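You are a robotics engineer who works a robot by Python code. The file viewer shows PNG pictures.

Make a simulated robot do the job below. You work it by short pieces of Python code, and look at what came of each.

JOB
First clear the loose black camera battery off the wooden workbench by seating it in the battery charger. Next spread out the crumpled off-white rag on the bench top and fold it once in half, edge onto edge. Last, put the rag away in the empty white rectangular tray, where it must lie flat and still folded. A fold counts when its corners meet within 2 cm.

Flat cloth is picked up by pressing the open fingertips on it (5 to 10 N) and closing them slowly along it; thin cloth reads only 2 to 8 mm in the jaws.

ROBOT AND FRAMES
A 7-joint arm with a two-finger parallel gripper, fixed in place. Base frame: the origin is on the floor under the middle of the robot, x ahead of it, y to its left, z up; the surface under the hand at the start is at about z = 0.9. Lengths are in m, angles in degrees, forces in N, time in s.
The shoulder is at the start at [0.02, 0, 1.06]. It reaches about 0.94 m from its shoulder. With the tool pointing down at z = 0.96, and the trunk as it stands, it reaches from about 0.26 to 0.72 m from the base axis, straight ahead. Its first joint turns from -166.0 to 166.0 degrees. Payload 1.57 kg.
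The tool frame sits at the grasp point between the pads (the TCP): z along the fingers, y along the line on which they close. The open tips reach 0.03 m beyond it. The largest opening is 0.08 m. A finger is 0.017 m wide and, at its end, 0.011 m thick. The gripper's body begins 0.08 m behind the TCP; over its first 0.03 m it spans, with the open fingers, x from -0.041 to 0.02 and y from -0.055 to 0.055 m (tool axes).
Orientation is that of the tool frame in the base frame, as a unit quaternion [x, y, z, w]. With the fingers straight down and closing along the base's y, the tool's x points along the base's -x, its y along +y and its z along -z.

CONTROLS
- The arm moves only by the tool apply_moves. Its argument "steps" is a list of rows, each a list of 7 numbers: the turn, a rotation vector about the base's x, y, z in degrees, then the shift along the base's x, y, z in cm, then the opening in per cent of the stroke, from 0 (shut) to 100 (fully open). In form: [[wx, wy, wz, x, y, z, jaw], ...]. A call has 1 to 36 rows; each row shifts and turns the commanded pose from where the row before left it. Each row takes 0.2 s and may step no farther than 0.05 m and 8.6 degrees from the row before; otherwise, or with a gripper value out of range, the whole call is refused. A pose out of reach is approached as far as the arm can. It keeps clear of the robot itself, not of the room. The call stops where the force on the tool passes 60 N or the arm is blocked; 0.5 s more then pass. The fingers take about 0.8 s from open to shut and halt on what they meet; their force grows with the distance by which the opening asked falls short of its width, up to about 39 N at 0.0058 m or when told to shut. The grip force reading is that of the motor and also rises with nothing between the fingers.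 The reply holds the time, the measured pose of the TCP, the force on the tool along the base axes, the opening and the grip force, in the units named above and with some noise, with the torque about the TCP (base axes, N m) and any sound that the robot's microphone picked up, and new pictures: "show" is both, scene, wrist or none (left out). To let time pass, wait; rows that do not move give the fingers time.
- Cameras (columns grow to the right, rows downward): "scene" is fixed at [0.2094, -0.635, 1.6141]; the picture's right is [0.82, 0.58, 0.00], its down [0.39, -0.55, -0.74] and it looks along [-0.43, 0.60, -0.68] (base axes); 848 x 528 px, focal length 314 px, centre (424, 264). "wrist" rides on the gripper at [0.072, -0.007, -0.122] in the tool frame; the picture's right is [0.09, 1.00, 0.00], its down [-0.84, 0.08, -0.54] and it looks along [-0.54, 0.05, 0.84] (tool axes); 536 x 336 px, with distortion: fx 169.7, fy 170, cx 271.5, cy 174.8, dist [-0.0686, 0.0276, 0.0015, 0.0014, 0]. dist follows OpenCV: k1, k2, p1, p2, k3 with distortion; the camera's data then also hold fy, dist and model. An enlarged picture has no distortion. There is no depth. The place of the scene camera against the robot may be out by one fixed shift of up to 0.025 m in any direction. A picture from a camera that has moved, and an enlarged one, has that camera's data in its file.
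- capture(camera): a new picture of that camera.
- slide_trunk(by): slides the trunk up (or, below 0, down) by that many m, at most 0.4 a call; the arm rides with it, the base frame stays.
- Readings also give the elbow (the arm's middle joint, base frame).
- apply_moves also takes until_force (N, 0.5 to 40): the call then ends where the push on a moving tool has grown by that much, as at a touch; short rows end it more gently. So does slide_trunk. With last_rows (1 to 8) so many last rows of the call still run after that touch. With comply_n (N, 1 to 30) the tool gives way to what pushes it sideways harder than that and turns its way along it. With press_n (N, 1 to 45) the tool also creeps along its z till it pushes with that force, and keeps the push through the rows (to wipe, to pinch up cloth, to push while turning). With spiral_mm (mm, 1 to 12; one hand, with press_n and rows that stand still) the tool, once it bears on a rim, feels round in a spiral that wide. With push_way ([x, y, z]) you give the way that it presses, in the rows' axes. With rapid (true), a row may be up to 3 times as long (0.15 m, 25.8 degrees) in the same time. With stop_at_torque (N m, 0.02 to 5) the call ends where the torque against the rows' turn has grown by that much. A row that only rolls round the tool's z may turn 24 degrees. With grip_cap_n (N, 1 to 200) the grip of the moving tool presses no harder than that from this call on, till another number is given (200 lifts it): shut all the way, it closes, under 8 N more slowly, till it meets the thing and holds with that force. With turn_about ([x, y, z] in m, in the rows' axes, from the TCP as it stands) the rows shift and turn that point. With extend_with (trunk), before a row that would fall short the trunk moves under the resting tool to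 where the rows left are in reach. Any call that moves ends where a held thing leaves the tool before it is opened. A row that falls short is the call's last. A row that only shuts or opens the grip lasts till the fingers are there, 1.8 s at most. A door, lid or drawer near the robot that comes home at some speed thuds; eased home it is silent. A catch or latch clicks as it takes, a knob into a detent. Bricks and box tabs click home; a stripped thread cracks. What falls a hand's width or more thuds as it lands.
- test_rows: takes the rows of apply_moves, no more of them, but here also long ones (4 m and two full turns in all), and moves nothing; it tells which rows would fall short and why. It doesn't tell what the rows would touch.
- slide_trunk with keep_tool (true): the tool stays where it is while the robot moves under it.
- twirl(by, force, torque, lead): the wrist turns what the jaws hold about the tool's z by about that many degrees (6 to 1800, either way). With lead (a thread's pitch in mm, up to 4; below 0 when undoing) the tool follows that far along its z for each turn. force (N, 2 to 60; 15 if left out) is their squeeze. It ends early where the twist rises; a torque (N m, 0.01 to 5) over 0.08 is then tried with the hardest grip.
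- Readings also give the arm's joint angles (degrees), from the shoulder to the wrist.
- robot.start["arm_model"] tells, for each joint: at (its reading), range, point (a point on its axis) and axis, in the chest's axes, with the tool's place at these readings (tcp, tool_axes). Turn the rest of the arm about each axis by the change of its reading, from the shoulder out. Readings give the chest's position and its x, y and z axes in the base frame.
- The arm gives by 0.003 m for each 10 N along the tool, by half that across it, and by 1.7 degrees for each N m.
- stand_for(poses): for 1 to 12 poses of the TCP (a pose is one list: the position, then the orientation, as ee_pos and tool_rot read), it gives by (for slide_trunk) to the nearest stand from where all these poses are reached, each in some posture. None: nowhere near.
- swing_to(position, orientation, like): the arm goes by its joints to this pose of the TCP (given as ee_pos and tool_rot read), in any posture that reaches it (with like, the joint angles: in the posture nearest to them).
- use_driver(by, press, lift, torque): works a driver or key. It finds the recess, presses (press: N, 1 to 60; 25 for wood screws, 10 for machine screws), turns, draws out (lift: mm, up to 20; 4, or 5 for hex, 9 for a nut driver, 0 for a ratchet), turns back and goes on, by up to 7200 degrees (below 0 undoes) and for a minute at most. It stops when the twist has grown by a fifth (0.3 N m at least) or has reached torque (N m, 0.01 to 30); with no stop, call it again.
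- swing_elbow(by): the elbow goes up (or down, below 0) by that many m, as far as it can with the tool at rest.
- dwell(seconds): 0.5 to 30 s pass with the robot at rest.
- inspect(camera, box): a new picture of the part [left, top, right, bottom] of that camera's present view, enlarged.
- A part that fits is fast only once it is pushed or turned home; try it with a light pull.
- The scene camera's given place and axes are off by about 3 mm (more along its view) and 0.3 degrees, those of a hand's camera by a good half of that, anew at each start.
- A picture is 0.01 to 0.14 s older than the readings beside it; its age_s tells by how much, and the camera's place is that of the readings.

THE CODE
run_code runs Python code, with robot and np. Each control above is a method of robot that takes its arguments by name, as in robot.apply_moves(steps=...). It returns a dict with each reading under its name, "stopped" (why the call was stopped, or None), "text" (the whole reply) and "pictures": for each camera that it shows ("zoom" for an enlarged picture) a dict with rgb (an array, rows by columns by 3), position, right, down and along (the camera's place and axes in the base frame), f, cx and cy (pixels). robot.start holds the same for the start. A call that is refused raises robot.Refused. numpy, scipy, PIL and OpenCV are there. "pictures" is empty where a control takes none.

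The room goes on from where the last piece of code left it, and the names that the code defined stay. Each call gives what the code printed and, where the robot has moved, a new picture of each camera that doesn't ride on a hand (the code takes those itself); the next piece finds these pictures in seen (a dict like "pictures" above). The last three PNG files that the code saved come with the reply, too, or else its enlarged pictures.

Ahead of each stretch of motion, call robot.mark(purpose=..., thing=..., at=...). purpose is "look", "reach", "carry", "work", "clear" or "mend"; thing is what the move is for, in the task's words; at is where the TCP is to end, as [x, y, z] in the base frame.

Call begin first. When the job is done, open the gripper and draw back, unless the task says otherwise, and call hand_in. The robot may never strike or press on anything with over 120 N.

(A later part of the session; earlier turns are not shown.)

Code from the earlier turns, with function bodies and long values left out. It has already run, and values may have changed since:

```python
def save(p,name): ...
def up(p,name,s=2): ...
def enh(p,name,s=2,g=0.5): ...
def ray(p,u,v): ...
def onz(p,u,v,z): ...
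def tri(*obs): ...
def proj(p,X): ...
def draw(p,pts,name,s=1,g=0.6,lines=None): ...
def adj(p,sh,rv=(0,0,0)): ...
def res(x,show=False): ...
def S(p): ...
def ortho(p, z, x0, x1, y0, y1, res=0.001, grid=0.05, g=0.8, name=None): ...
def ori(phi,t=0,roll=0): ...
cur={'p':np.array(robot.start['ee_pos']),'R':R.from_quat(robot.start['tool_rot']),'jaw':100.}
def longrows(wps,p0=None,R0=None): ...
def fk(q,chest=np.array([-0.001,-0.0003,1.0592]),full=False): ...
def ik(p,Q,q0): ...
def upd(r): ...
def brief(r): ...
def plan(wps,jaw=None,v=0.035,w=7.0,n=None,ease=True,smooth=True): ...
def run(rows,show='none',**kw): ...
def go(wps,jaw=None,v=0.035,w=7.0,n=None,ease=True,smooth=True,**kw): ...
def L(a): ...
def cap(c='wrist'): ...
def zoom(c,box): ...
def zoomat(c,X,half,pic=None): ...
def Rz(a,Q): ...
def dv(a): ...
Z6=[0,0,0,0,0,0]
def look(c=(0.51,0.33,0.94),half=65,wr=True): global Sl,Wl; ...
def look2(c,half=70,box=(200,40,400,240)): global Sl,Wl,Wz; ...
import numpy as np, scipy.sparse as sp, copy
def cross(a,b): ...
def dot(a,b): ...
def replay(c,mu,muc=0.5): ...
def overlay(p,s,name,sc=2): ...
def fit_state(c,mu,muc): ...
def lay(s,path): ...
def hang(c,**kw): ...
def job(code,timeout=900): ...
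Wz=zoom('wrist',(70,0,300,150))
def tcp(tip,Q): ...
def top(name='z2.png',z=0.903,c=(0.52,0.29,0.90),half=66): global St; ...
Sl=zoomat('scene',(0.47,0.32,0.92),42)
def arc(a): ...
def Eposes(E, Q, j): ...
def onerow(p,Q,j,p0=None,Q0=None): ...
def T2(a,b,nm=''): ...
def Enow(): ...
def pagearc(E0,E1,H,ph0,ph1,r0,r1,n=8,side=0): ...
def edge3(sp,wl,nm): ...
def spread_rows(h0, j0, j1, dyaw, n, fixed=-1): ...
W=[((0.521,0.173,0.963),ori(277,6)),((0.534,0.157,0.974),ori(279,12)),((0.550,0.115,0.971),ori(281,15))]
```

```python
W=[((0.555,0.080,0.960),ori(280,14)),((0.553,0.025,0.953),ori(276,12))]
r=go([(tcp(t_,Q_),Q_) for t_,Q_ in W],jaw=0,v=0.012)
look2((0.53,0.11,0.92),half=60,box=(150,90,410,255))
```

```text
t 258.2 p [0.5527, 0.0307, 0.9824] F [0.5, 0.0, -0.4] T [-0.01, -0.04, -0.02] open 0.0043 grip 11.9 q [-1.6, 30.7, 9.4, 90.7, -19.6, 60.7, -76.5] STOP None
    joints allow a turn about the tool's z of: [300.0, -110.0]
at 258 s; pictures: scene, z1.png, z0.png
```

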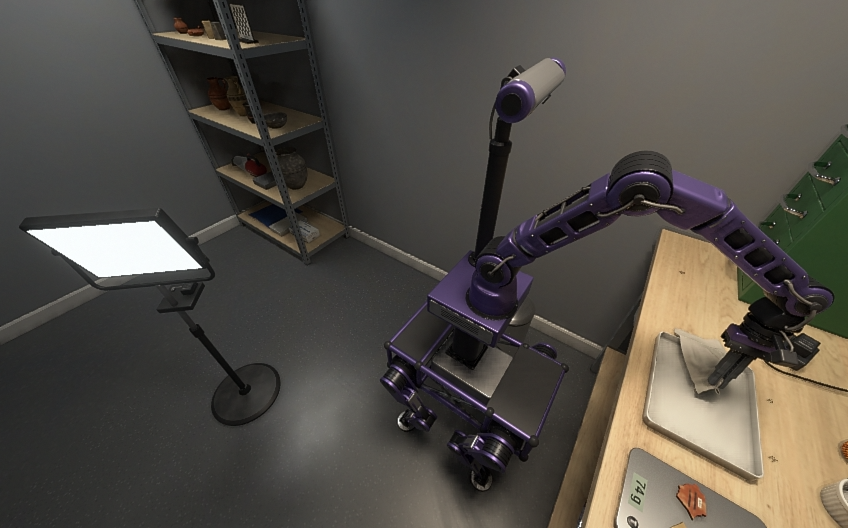

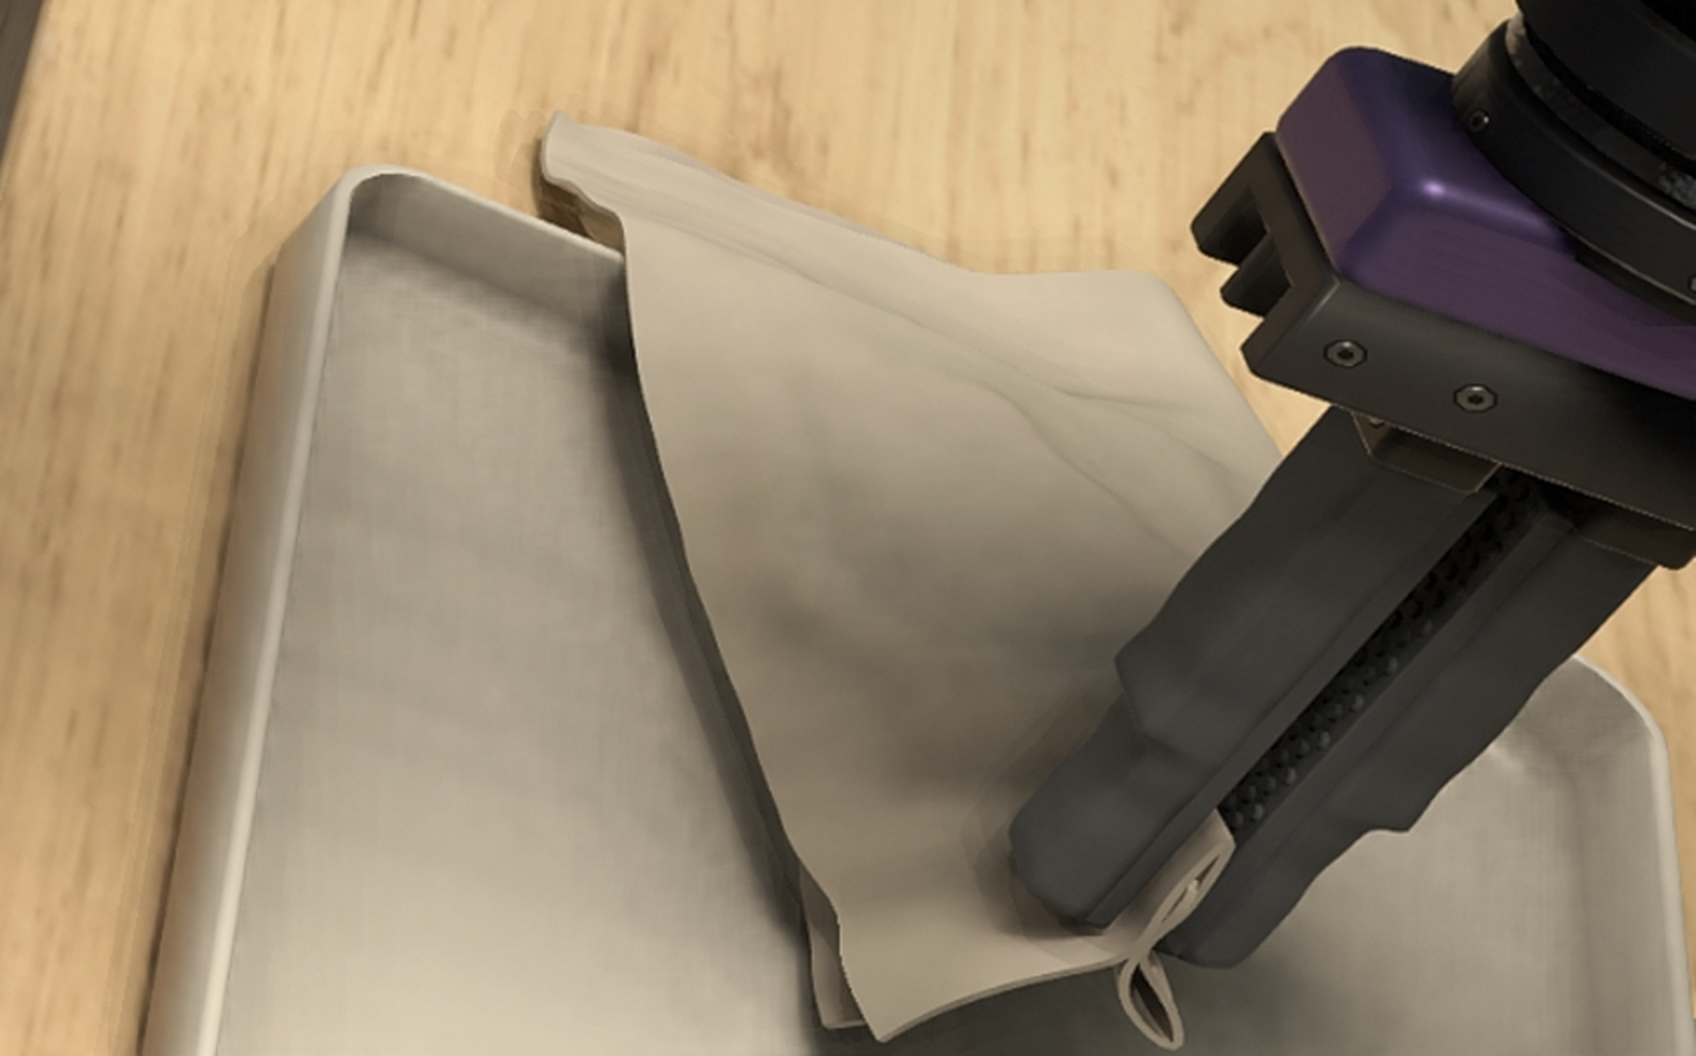

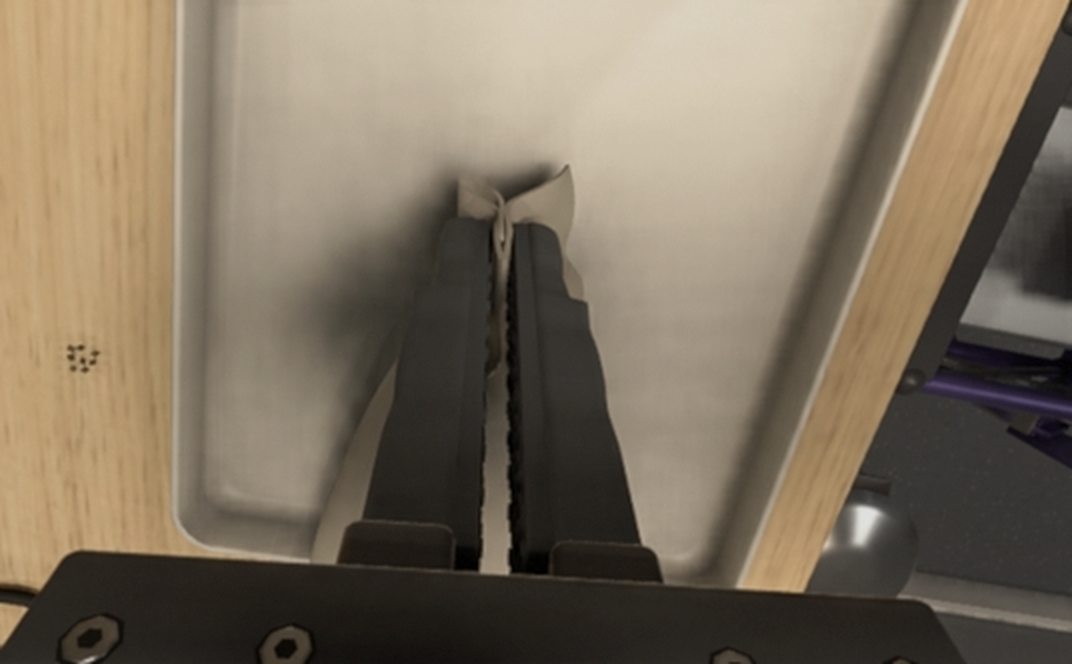

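```python
W=[((0.547,-0.005,0.956),ori(272,11)),((0.540,-0.036,0.960),ori(270,10))]
r=go([(tcp(t_,Q_),Q_) for t_,Q_ in W],jaw=0,v=0.009)
look2((0.54,0.06,0.92),half=62,box=(150,90,410,255))
```

```text
t 260.7 p [0.5409, -0.0305, 0.9897] F [-0.2, 1.1, 0.7] T [0.01, -0.03, -0.03] open 0.0043 grip 12.0 q [5.3, 28.6, 8.3, 92.5, -15.7, 60.8, -80.2] STOP None
    joints allow a turn about the tool's z of: [310.0, -120.0]
at 261 s; pictures: scene, z1.png, z0.png
```

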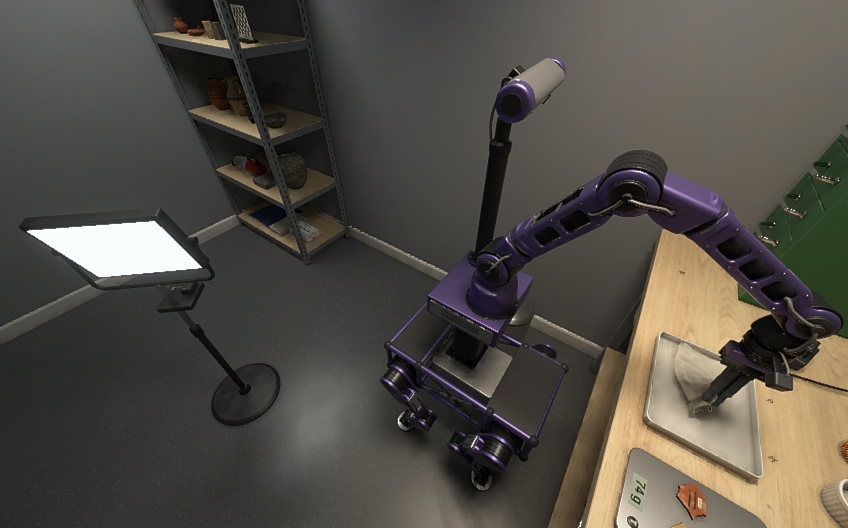

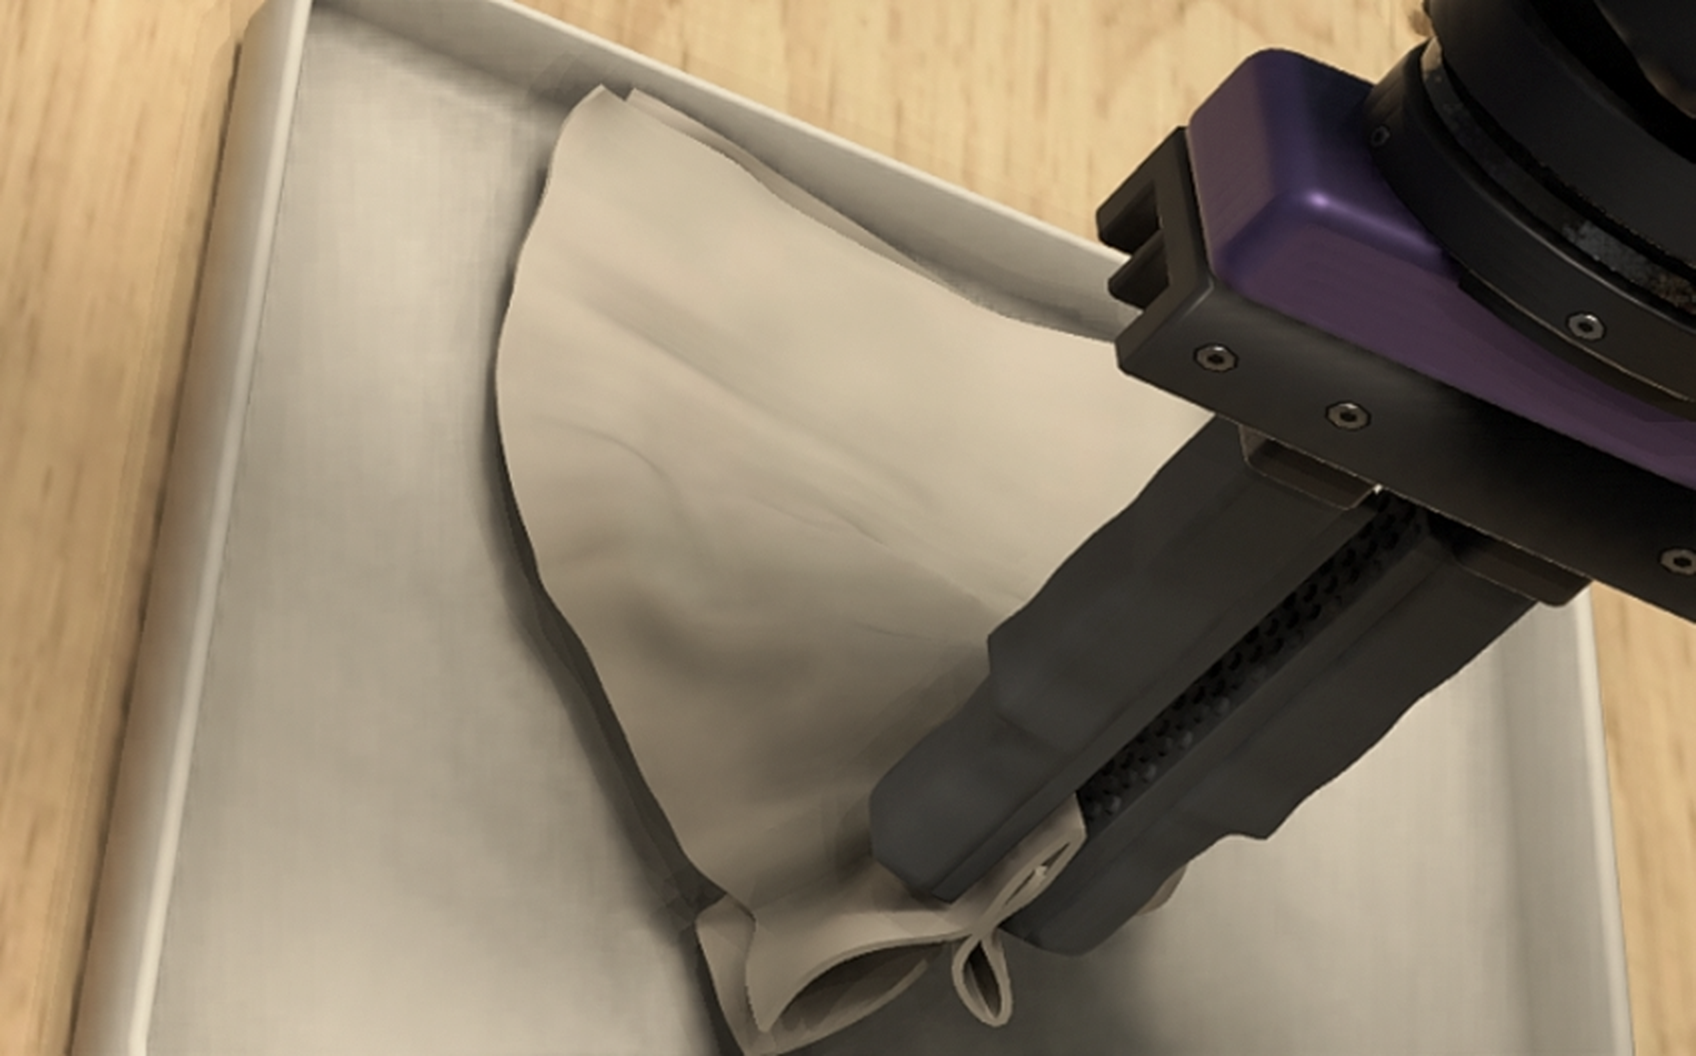

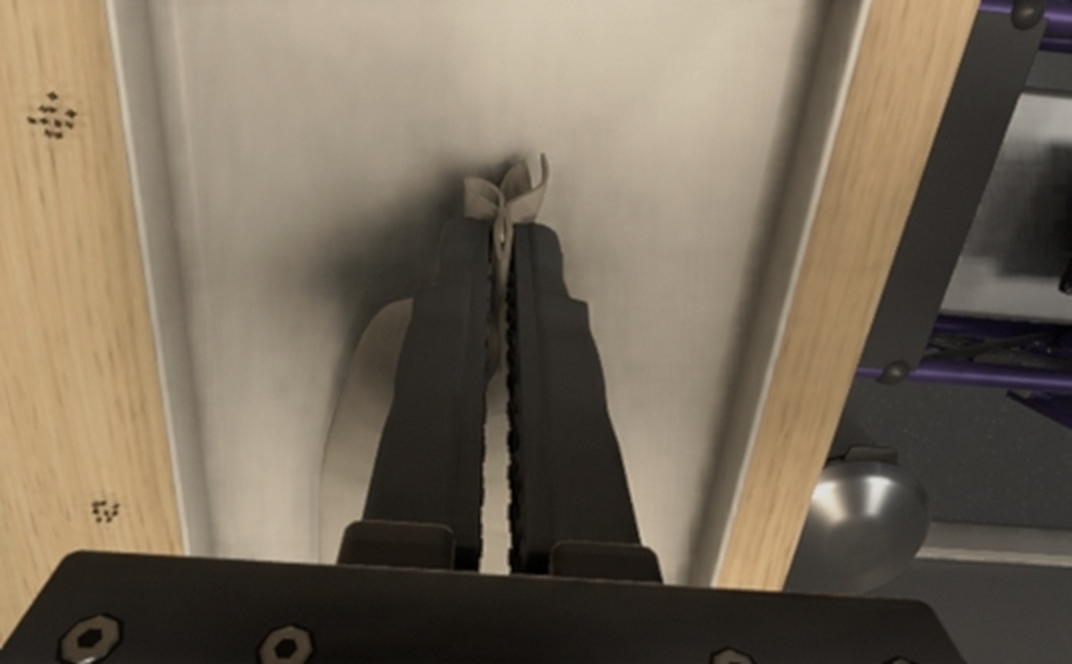

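```python
W=[((0.533,-0.060,0.954),ori(270,8)),((0.546,-0.071,0.938),ori(270,4)),((0.561,-0.077,0.921),ori(270,0))]
r=go([(tcp(t_,Q_),Q_) for t_,Q_ in W],jaw=0,v=0.011)
look2((0.54,0.0,0.91),half=70,box=(170,80,410,230))
```

```text
t 262.9 p [0.5605, -0.0781, 0.9505] F [0.2, 0.2, -0.3] T [-0.08, 0.02, 0.01] open 0.0043 grip 12.2 q [16.1, 34.8, 11.1, 88.8, -7.2, 57.0, -93.0] STOP None
    joints allow a turn about the tool's z of: [310.0, -110.0]
at 263 s; pictures: scene, z1.png, z0.png
```

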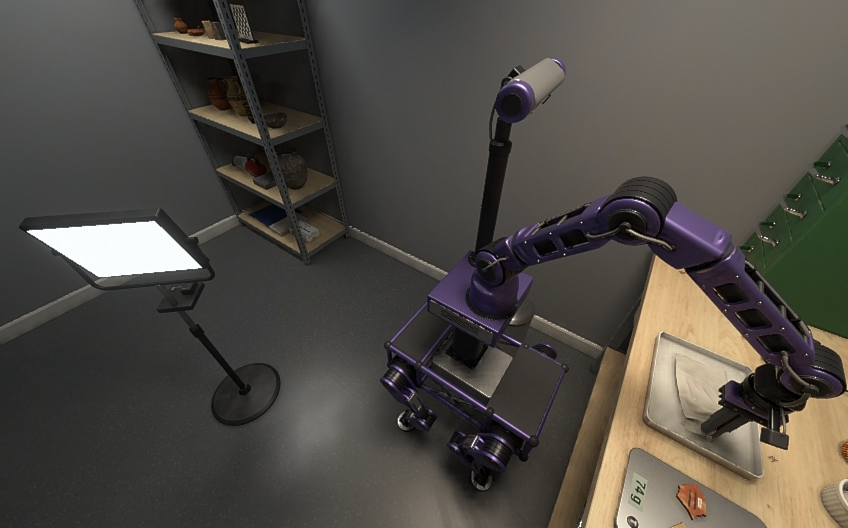

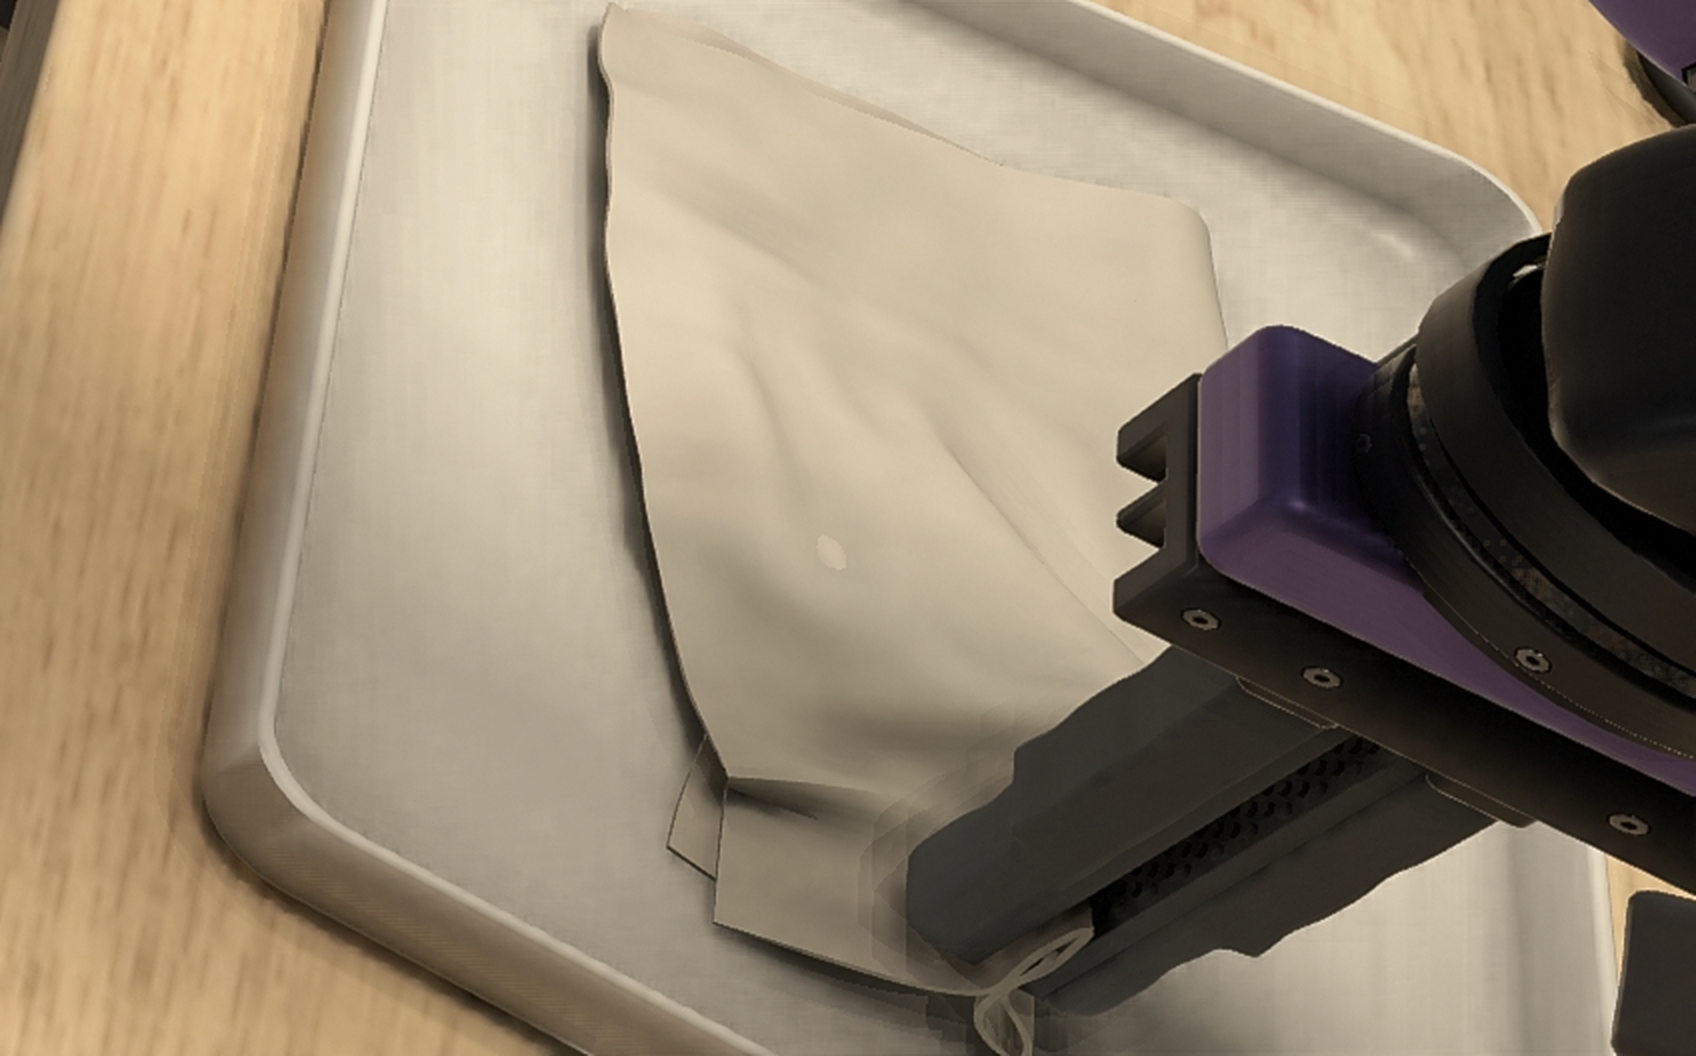

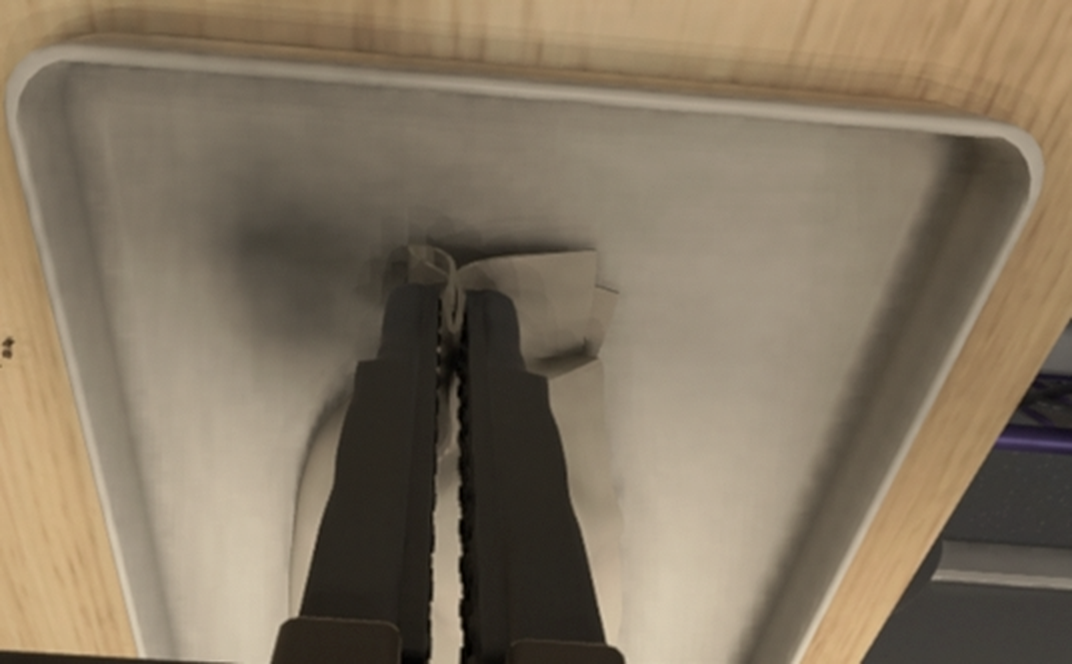

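```python
Q=ori(270)
r=go([((0.5595,-0.080,0.946),Q),((0.552,-0.083,0.9395),Q)],jaw=0,v=0.006)
r=run([[0,0,0,-0.04,0,-0.2,0]]*5,until_force=3)
look2((0.545,-0.04,0.91),half=50,box=(190,90,390,216))
```

```text
t 264.0 p [0.5506, -0.0832, 0.9398] F [-0.1, 0.9, 0.3] T [-0.01, 0.01, -0.01] open 0.0043 grip 12.1 q [16.9, 34.4, 11.0, 91.4, -7.3, 54.8, -93.5] STOP None
    joints allow a turn about the tool's z of: [310.0, -110.0]
t 265.3 p [0.5504, -0.0827, 0.9372] F [-0.3, -0.7, 0.9] T [0.0, 0.01, -0.02] open 0.0043 grip 12.3 q [16.8, 34.7, 11.0, 91.6, -7.4, 54.4, -93.5] STOP stopped in row 4: the force on the tool changed by as much as was asked; the commanded pose now lies on the row's line, as far along as the tool got
    joints allow a turn about the tool's z of: [310.0, -110.0]
    stopped in row 4: the force on the tool changed by as much as was asked; the commanded pose now lies on the row's line, as far along as the tool got
at 265 s; pictures: scene, z1.png, z0.png
```

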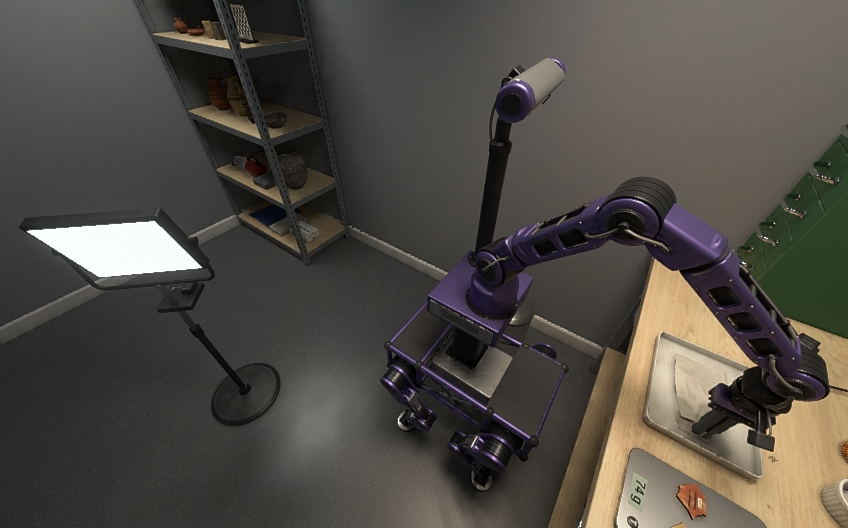

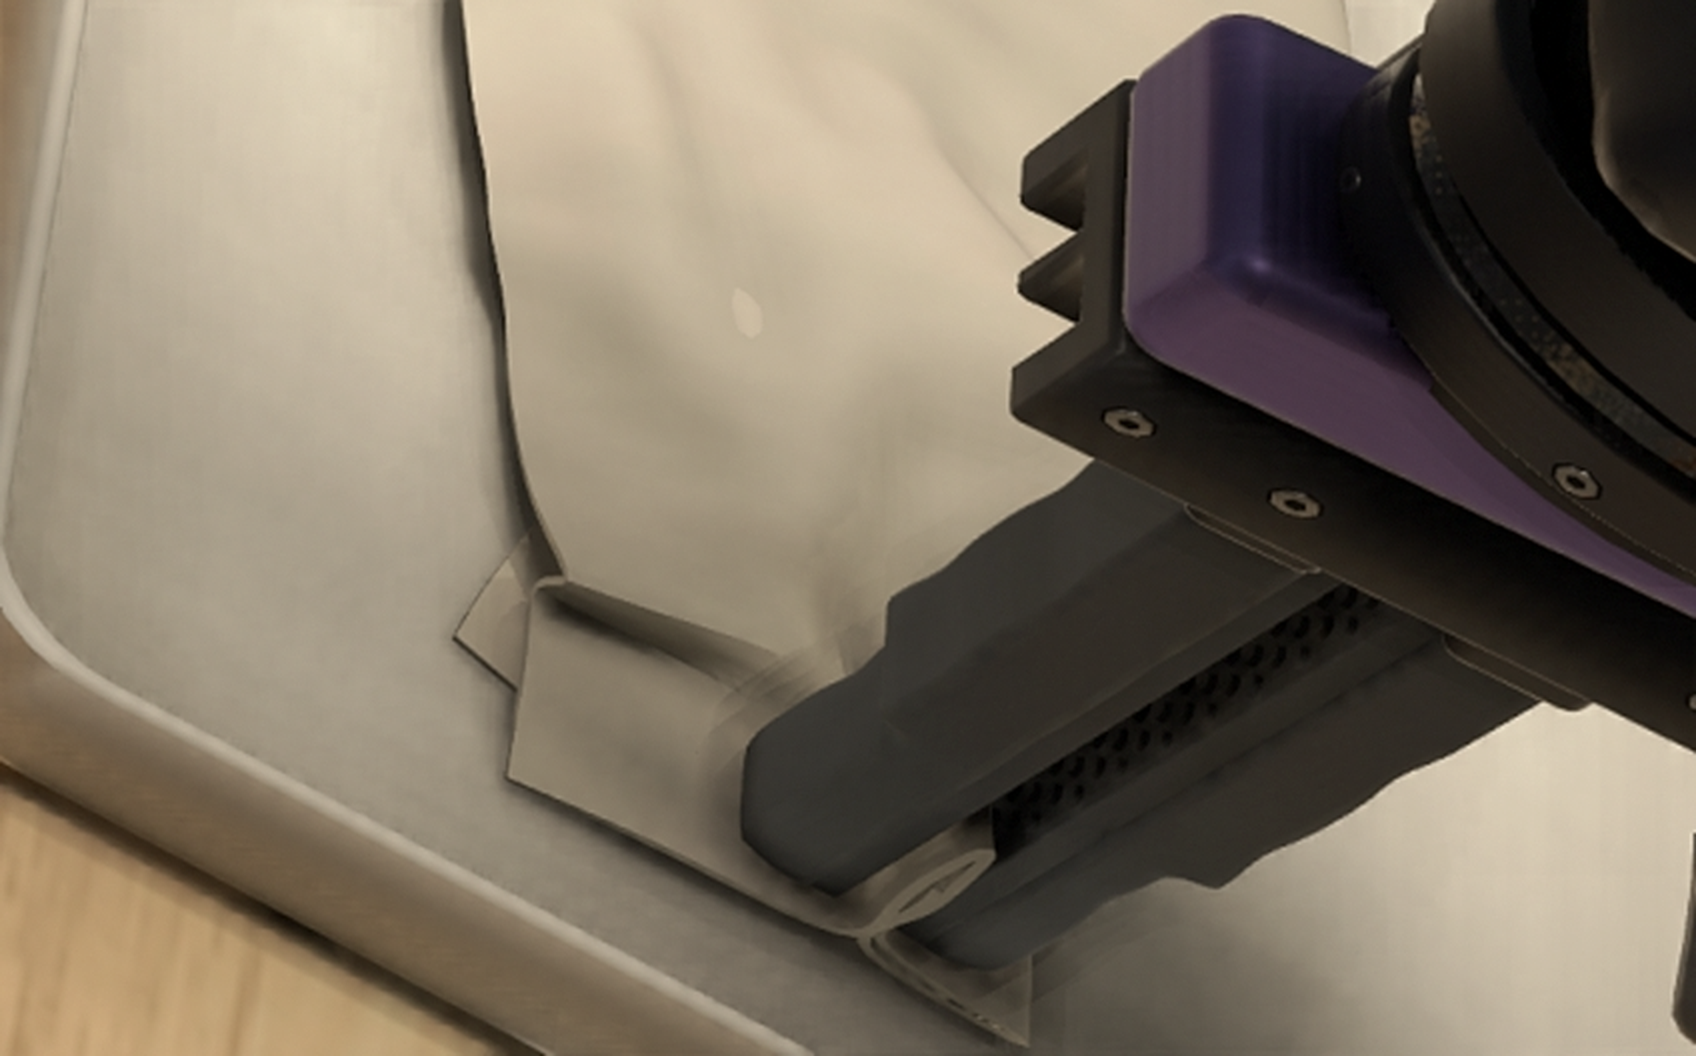

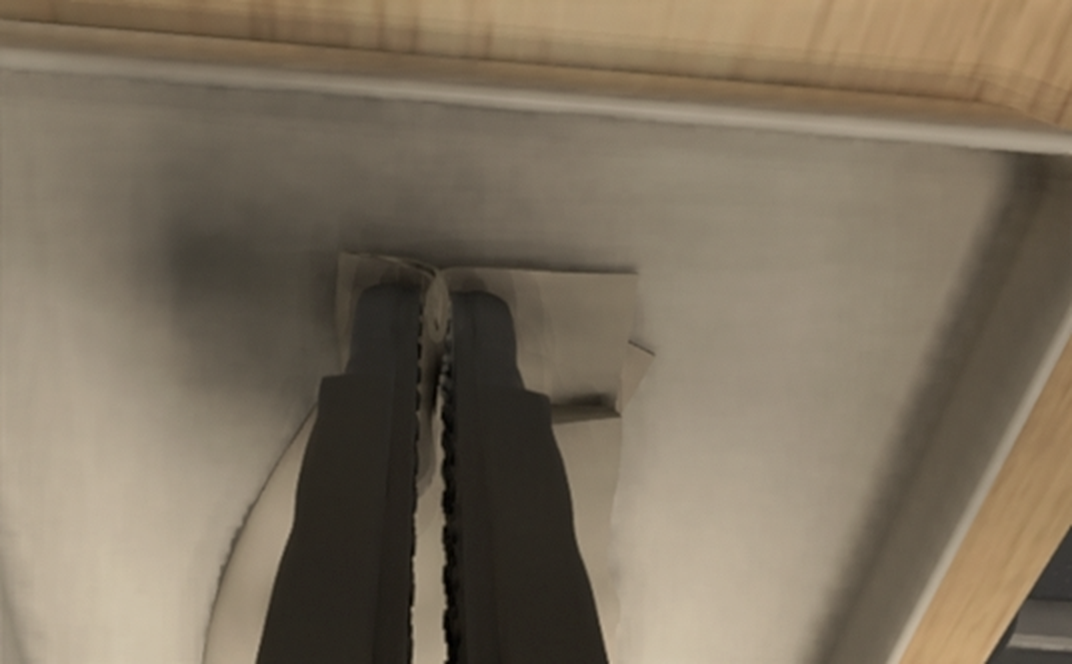

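```python
robot.mark(purpose='work',thing='off-white rag',at=[0.55,-0.09,0.937])
rows=[Z6+[0]]*3+[[0,0,0,0,-0.06,0,float(j)] for j in np.linspace(11,68,11)]
r=run(rows,press_n=7)
look2((0.54,-0.01,0.91),half=70,box=(170,90,410,240))
```

```text
t 268.3 p [0.5508, -0.0891, 0.937] F [0.3, 1.4, 6.9] T [-0.01, 0.08, -0.03] open 0.0536 grip 0.1 q [17.2, 34.9, 10.9, 91.4, -7.6, 54.3, -93.9] STOP None
    joints allow a turn about the tool's z of: [310.0, -110.0]
at 268 s; pictures: scene, z1.png, z0.png
```

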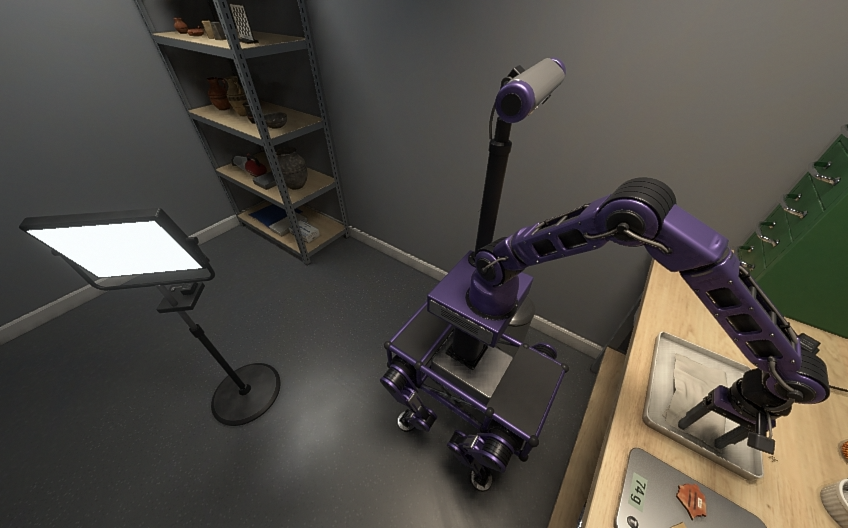

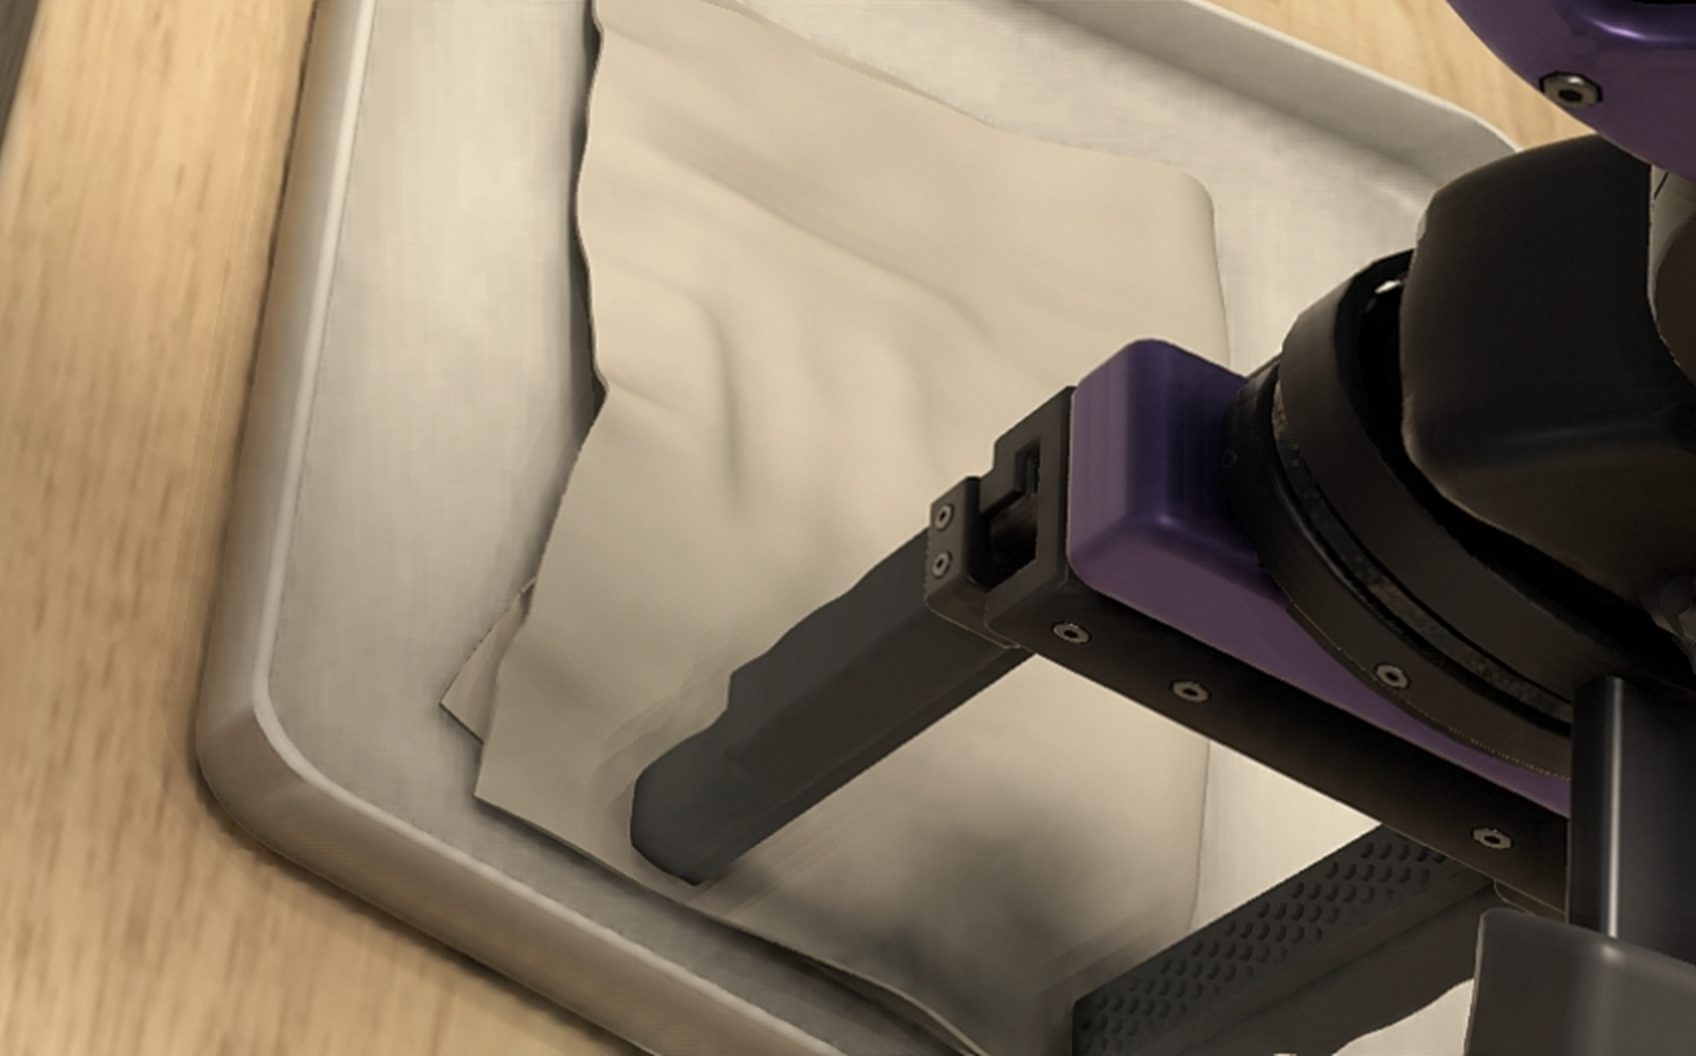

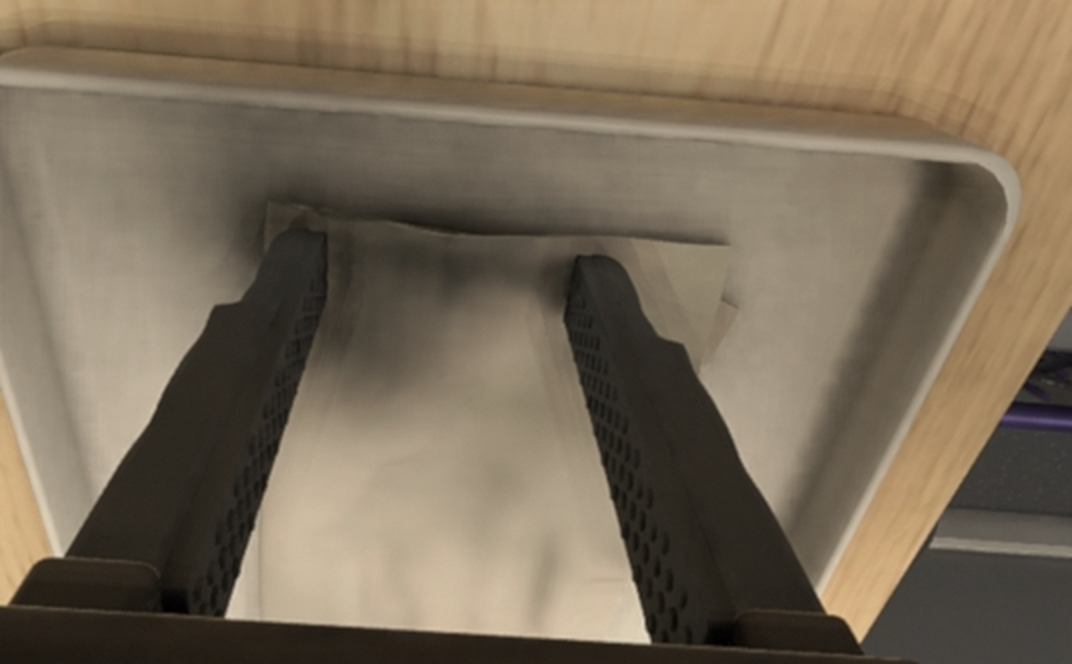

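```python
C2=T2((441,705),(740,308),'C2'); C4=T2((474,795),(731,245),'C4'); print(L(C4-C2),np.linalg.norm(C4-C2))
print('low edge',L(onz(Sl,533/2,578/2,0.906)), 'fold end',L(onz(Wz,267/2,202/2,0.907)))
def toptray(name='z2.png',z=0.907):
    global St
    St=zoomat('scene',(0.545,0.0,0.91),85); return ortho(St,z,0.43,0.66,-0.15,0.17,0.0003,0.02,1.0,name)
toptray()
z=zoomat('scene',(0.50,-0.02,0.91),45); enh(z,'z1.png',2,0.9)
```

```text
C2 [0.4824, -0.0875, 0.9031] [ 0.0003 -0.0009 -0.0006] tool [-0.0016, 0.0685, 0.0337]
C4 [0.4893, -0.1028, 0.9035] [ 0.0005 -0.0012 -0.0007] tool [0.0137, 0.0616, 0.0333]
[0.0069, -0.0154, 0.0004] 0.01681846603354137
low edge [0.4926, -0.0517, 0.906] fold end [0.5938, -0.106, 0.907]
at 268 s; pictures: z2.png, z1.png
```

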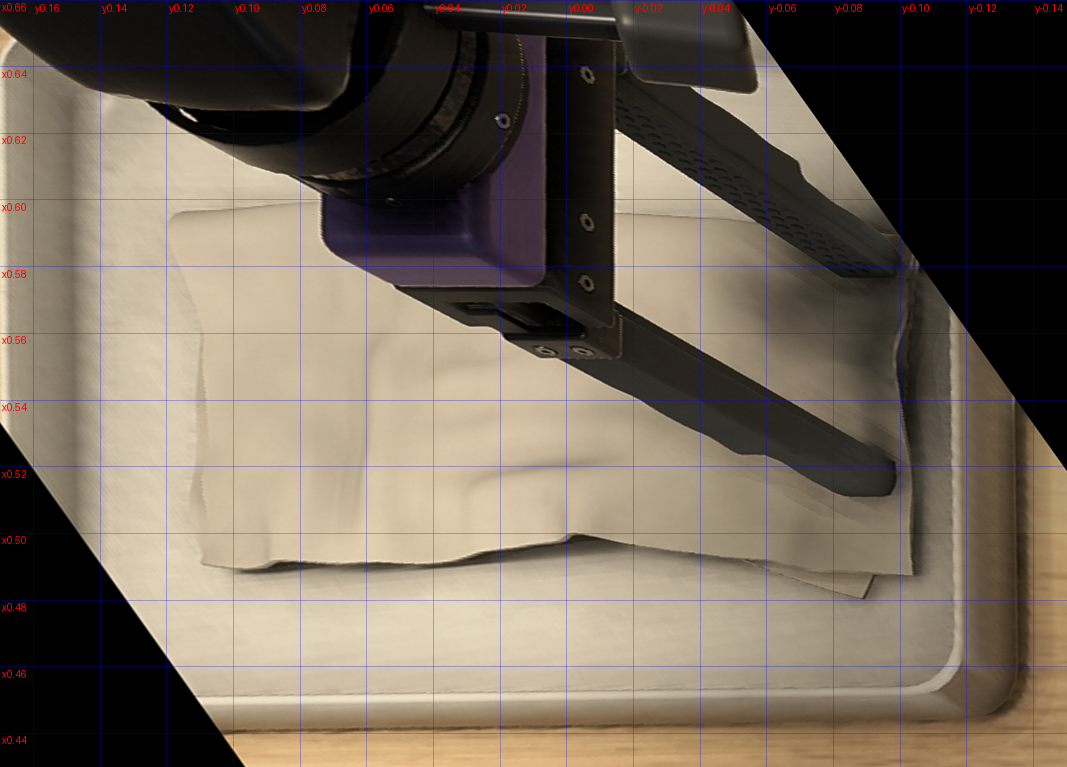

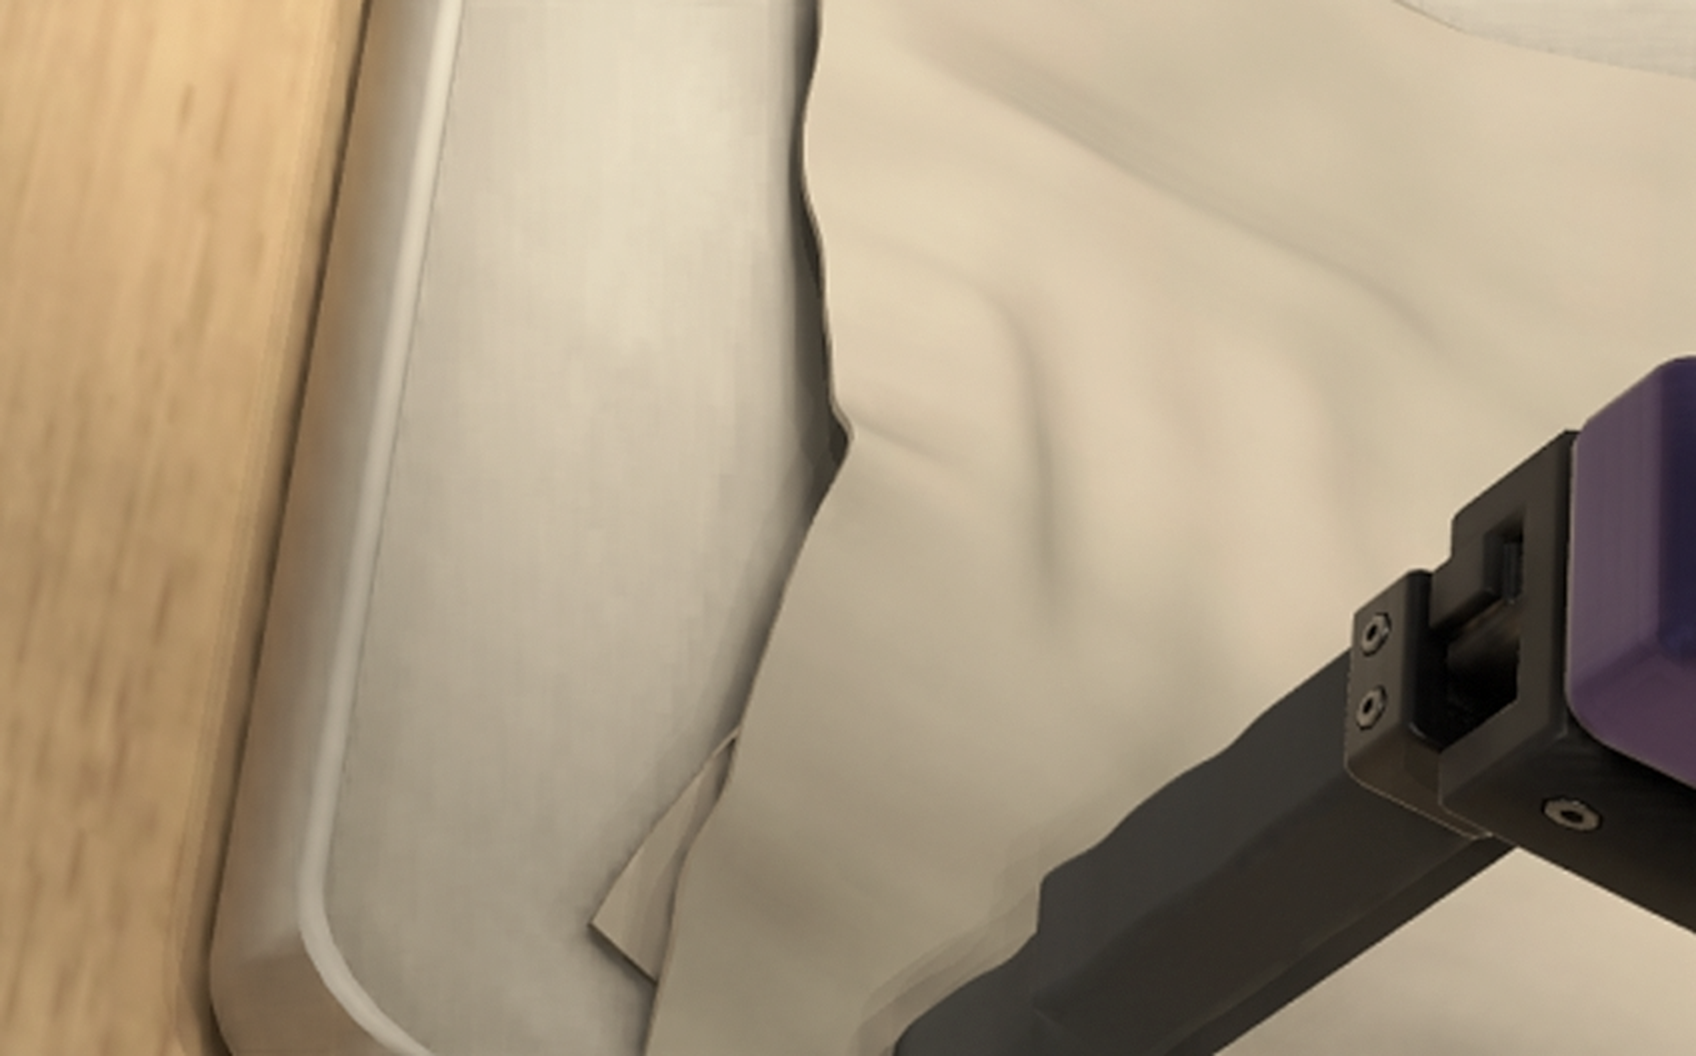

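```python
robot.mark(purpose='clear',thing='off-white rag',at=[0.565,-0.05,0.995])
r=go([((0.551,-0.089,0.957),ori(270)),((0.565,-0.055,0.998),ori(285))],v=0.025)
look2((0.54,-0.005,0.91),half=78,box=(130,70,430,258))
toptray()
```

```text
t 269.6 p [0.5638, -0.0541, 0.9937] F [0.6, 1.5, 0.5] T [-0.02, -0.04, -0.01] open 0.0539 grip 0.0 q [16.2, 32.4, 15.2, 85.9, -9.4, 62.9, -104.1] STOP None
    joints allow a turn about the tool's z of: [320.0, -100.0]
at 270 s; pictures: scene, z1.png, z0.png, z2.png
```

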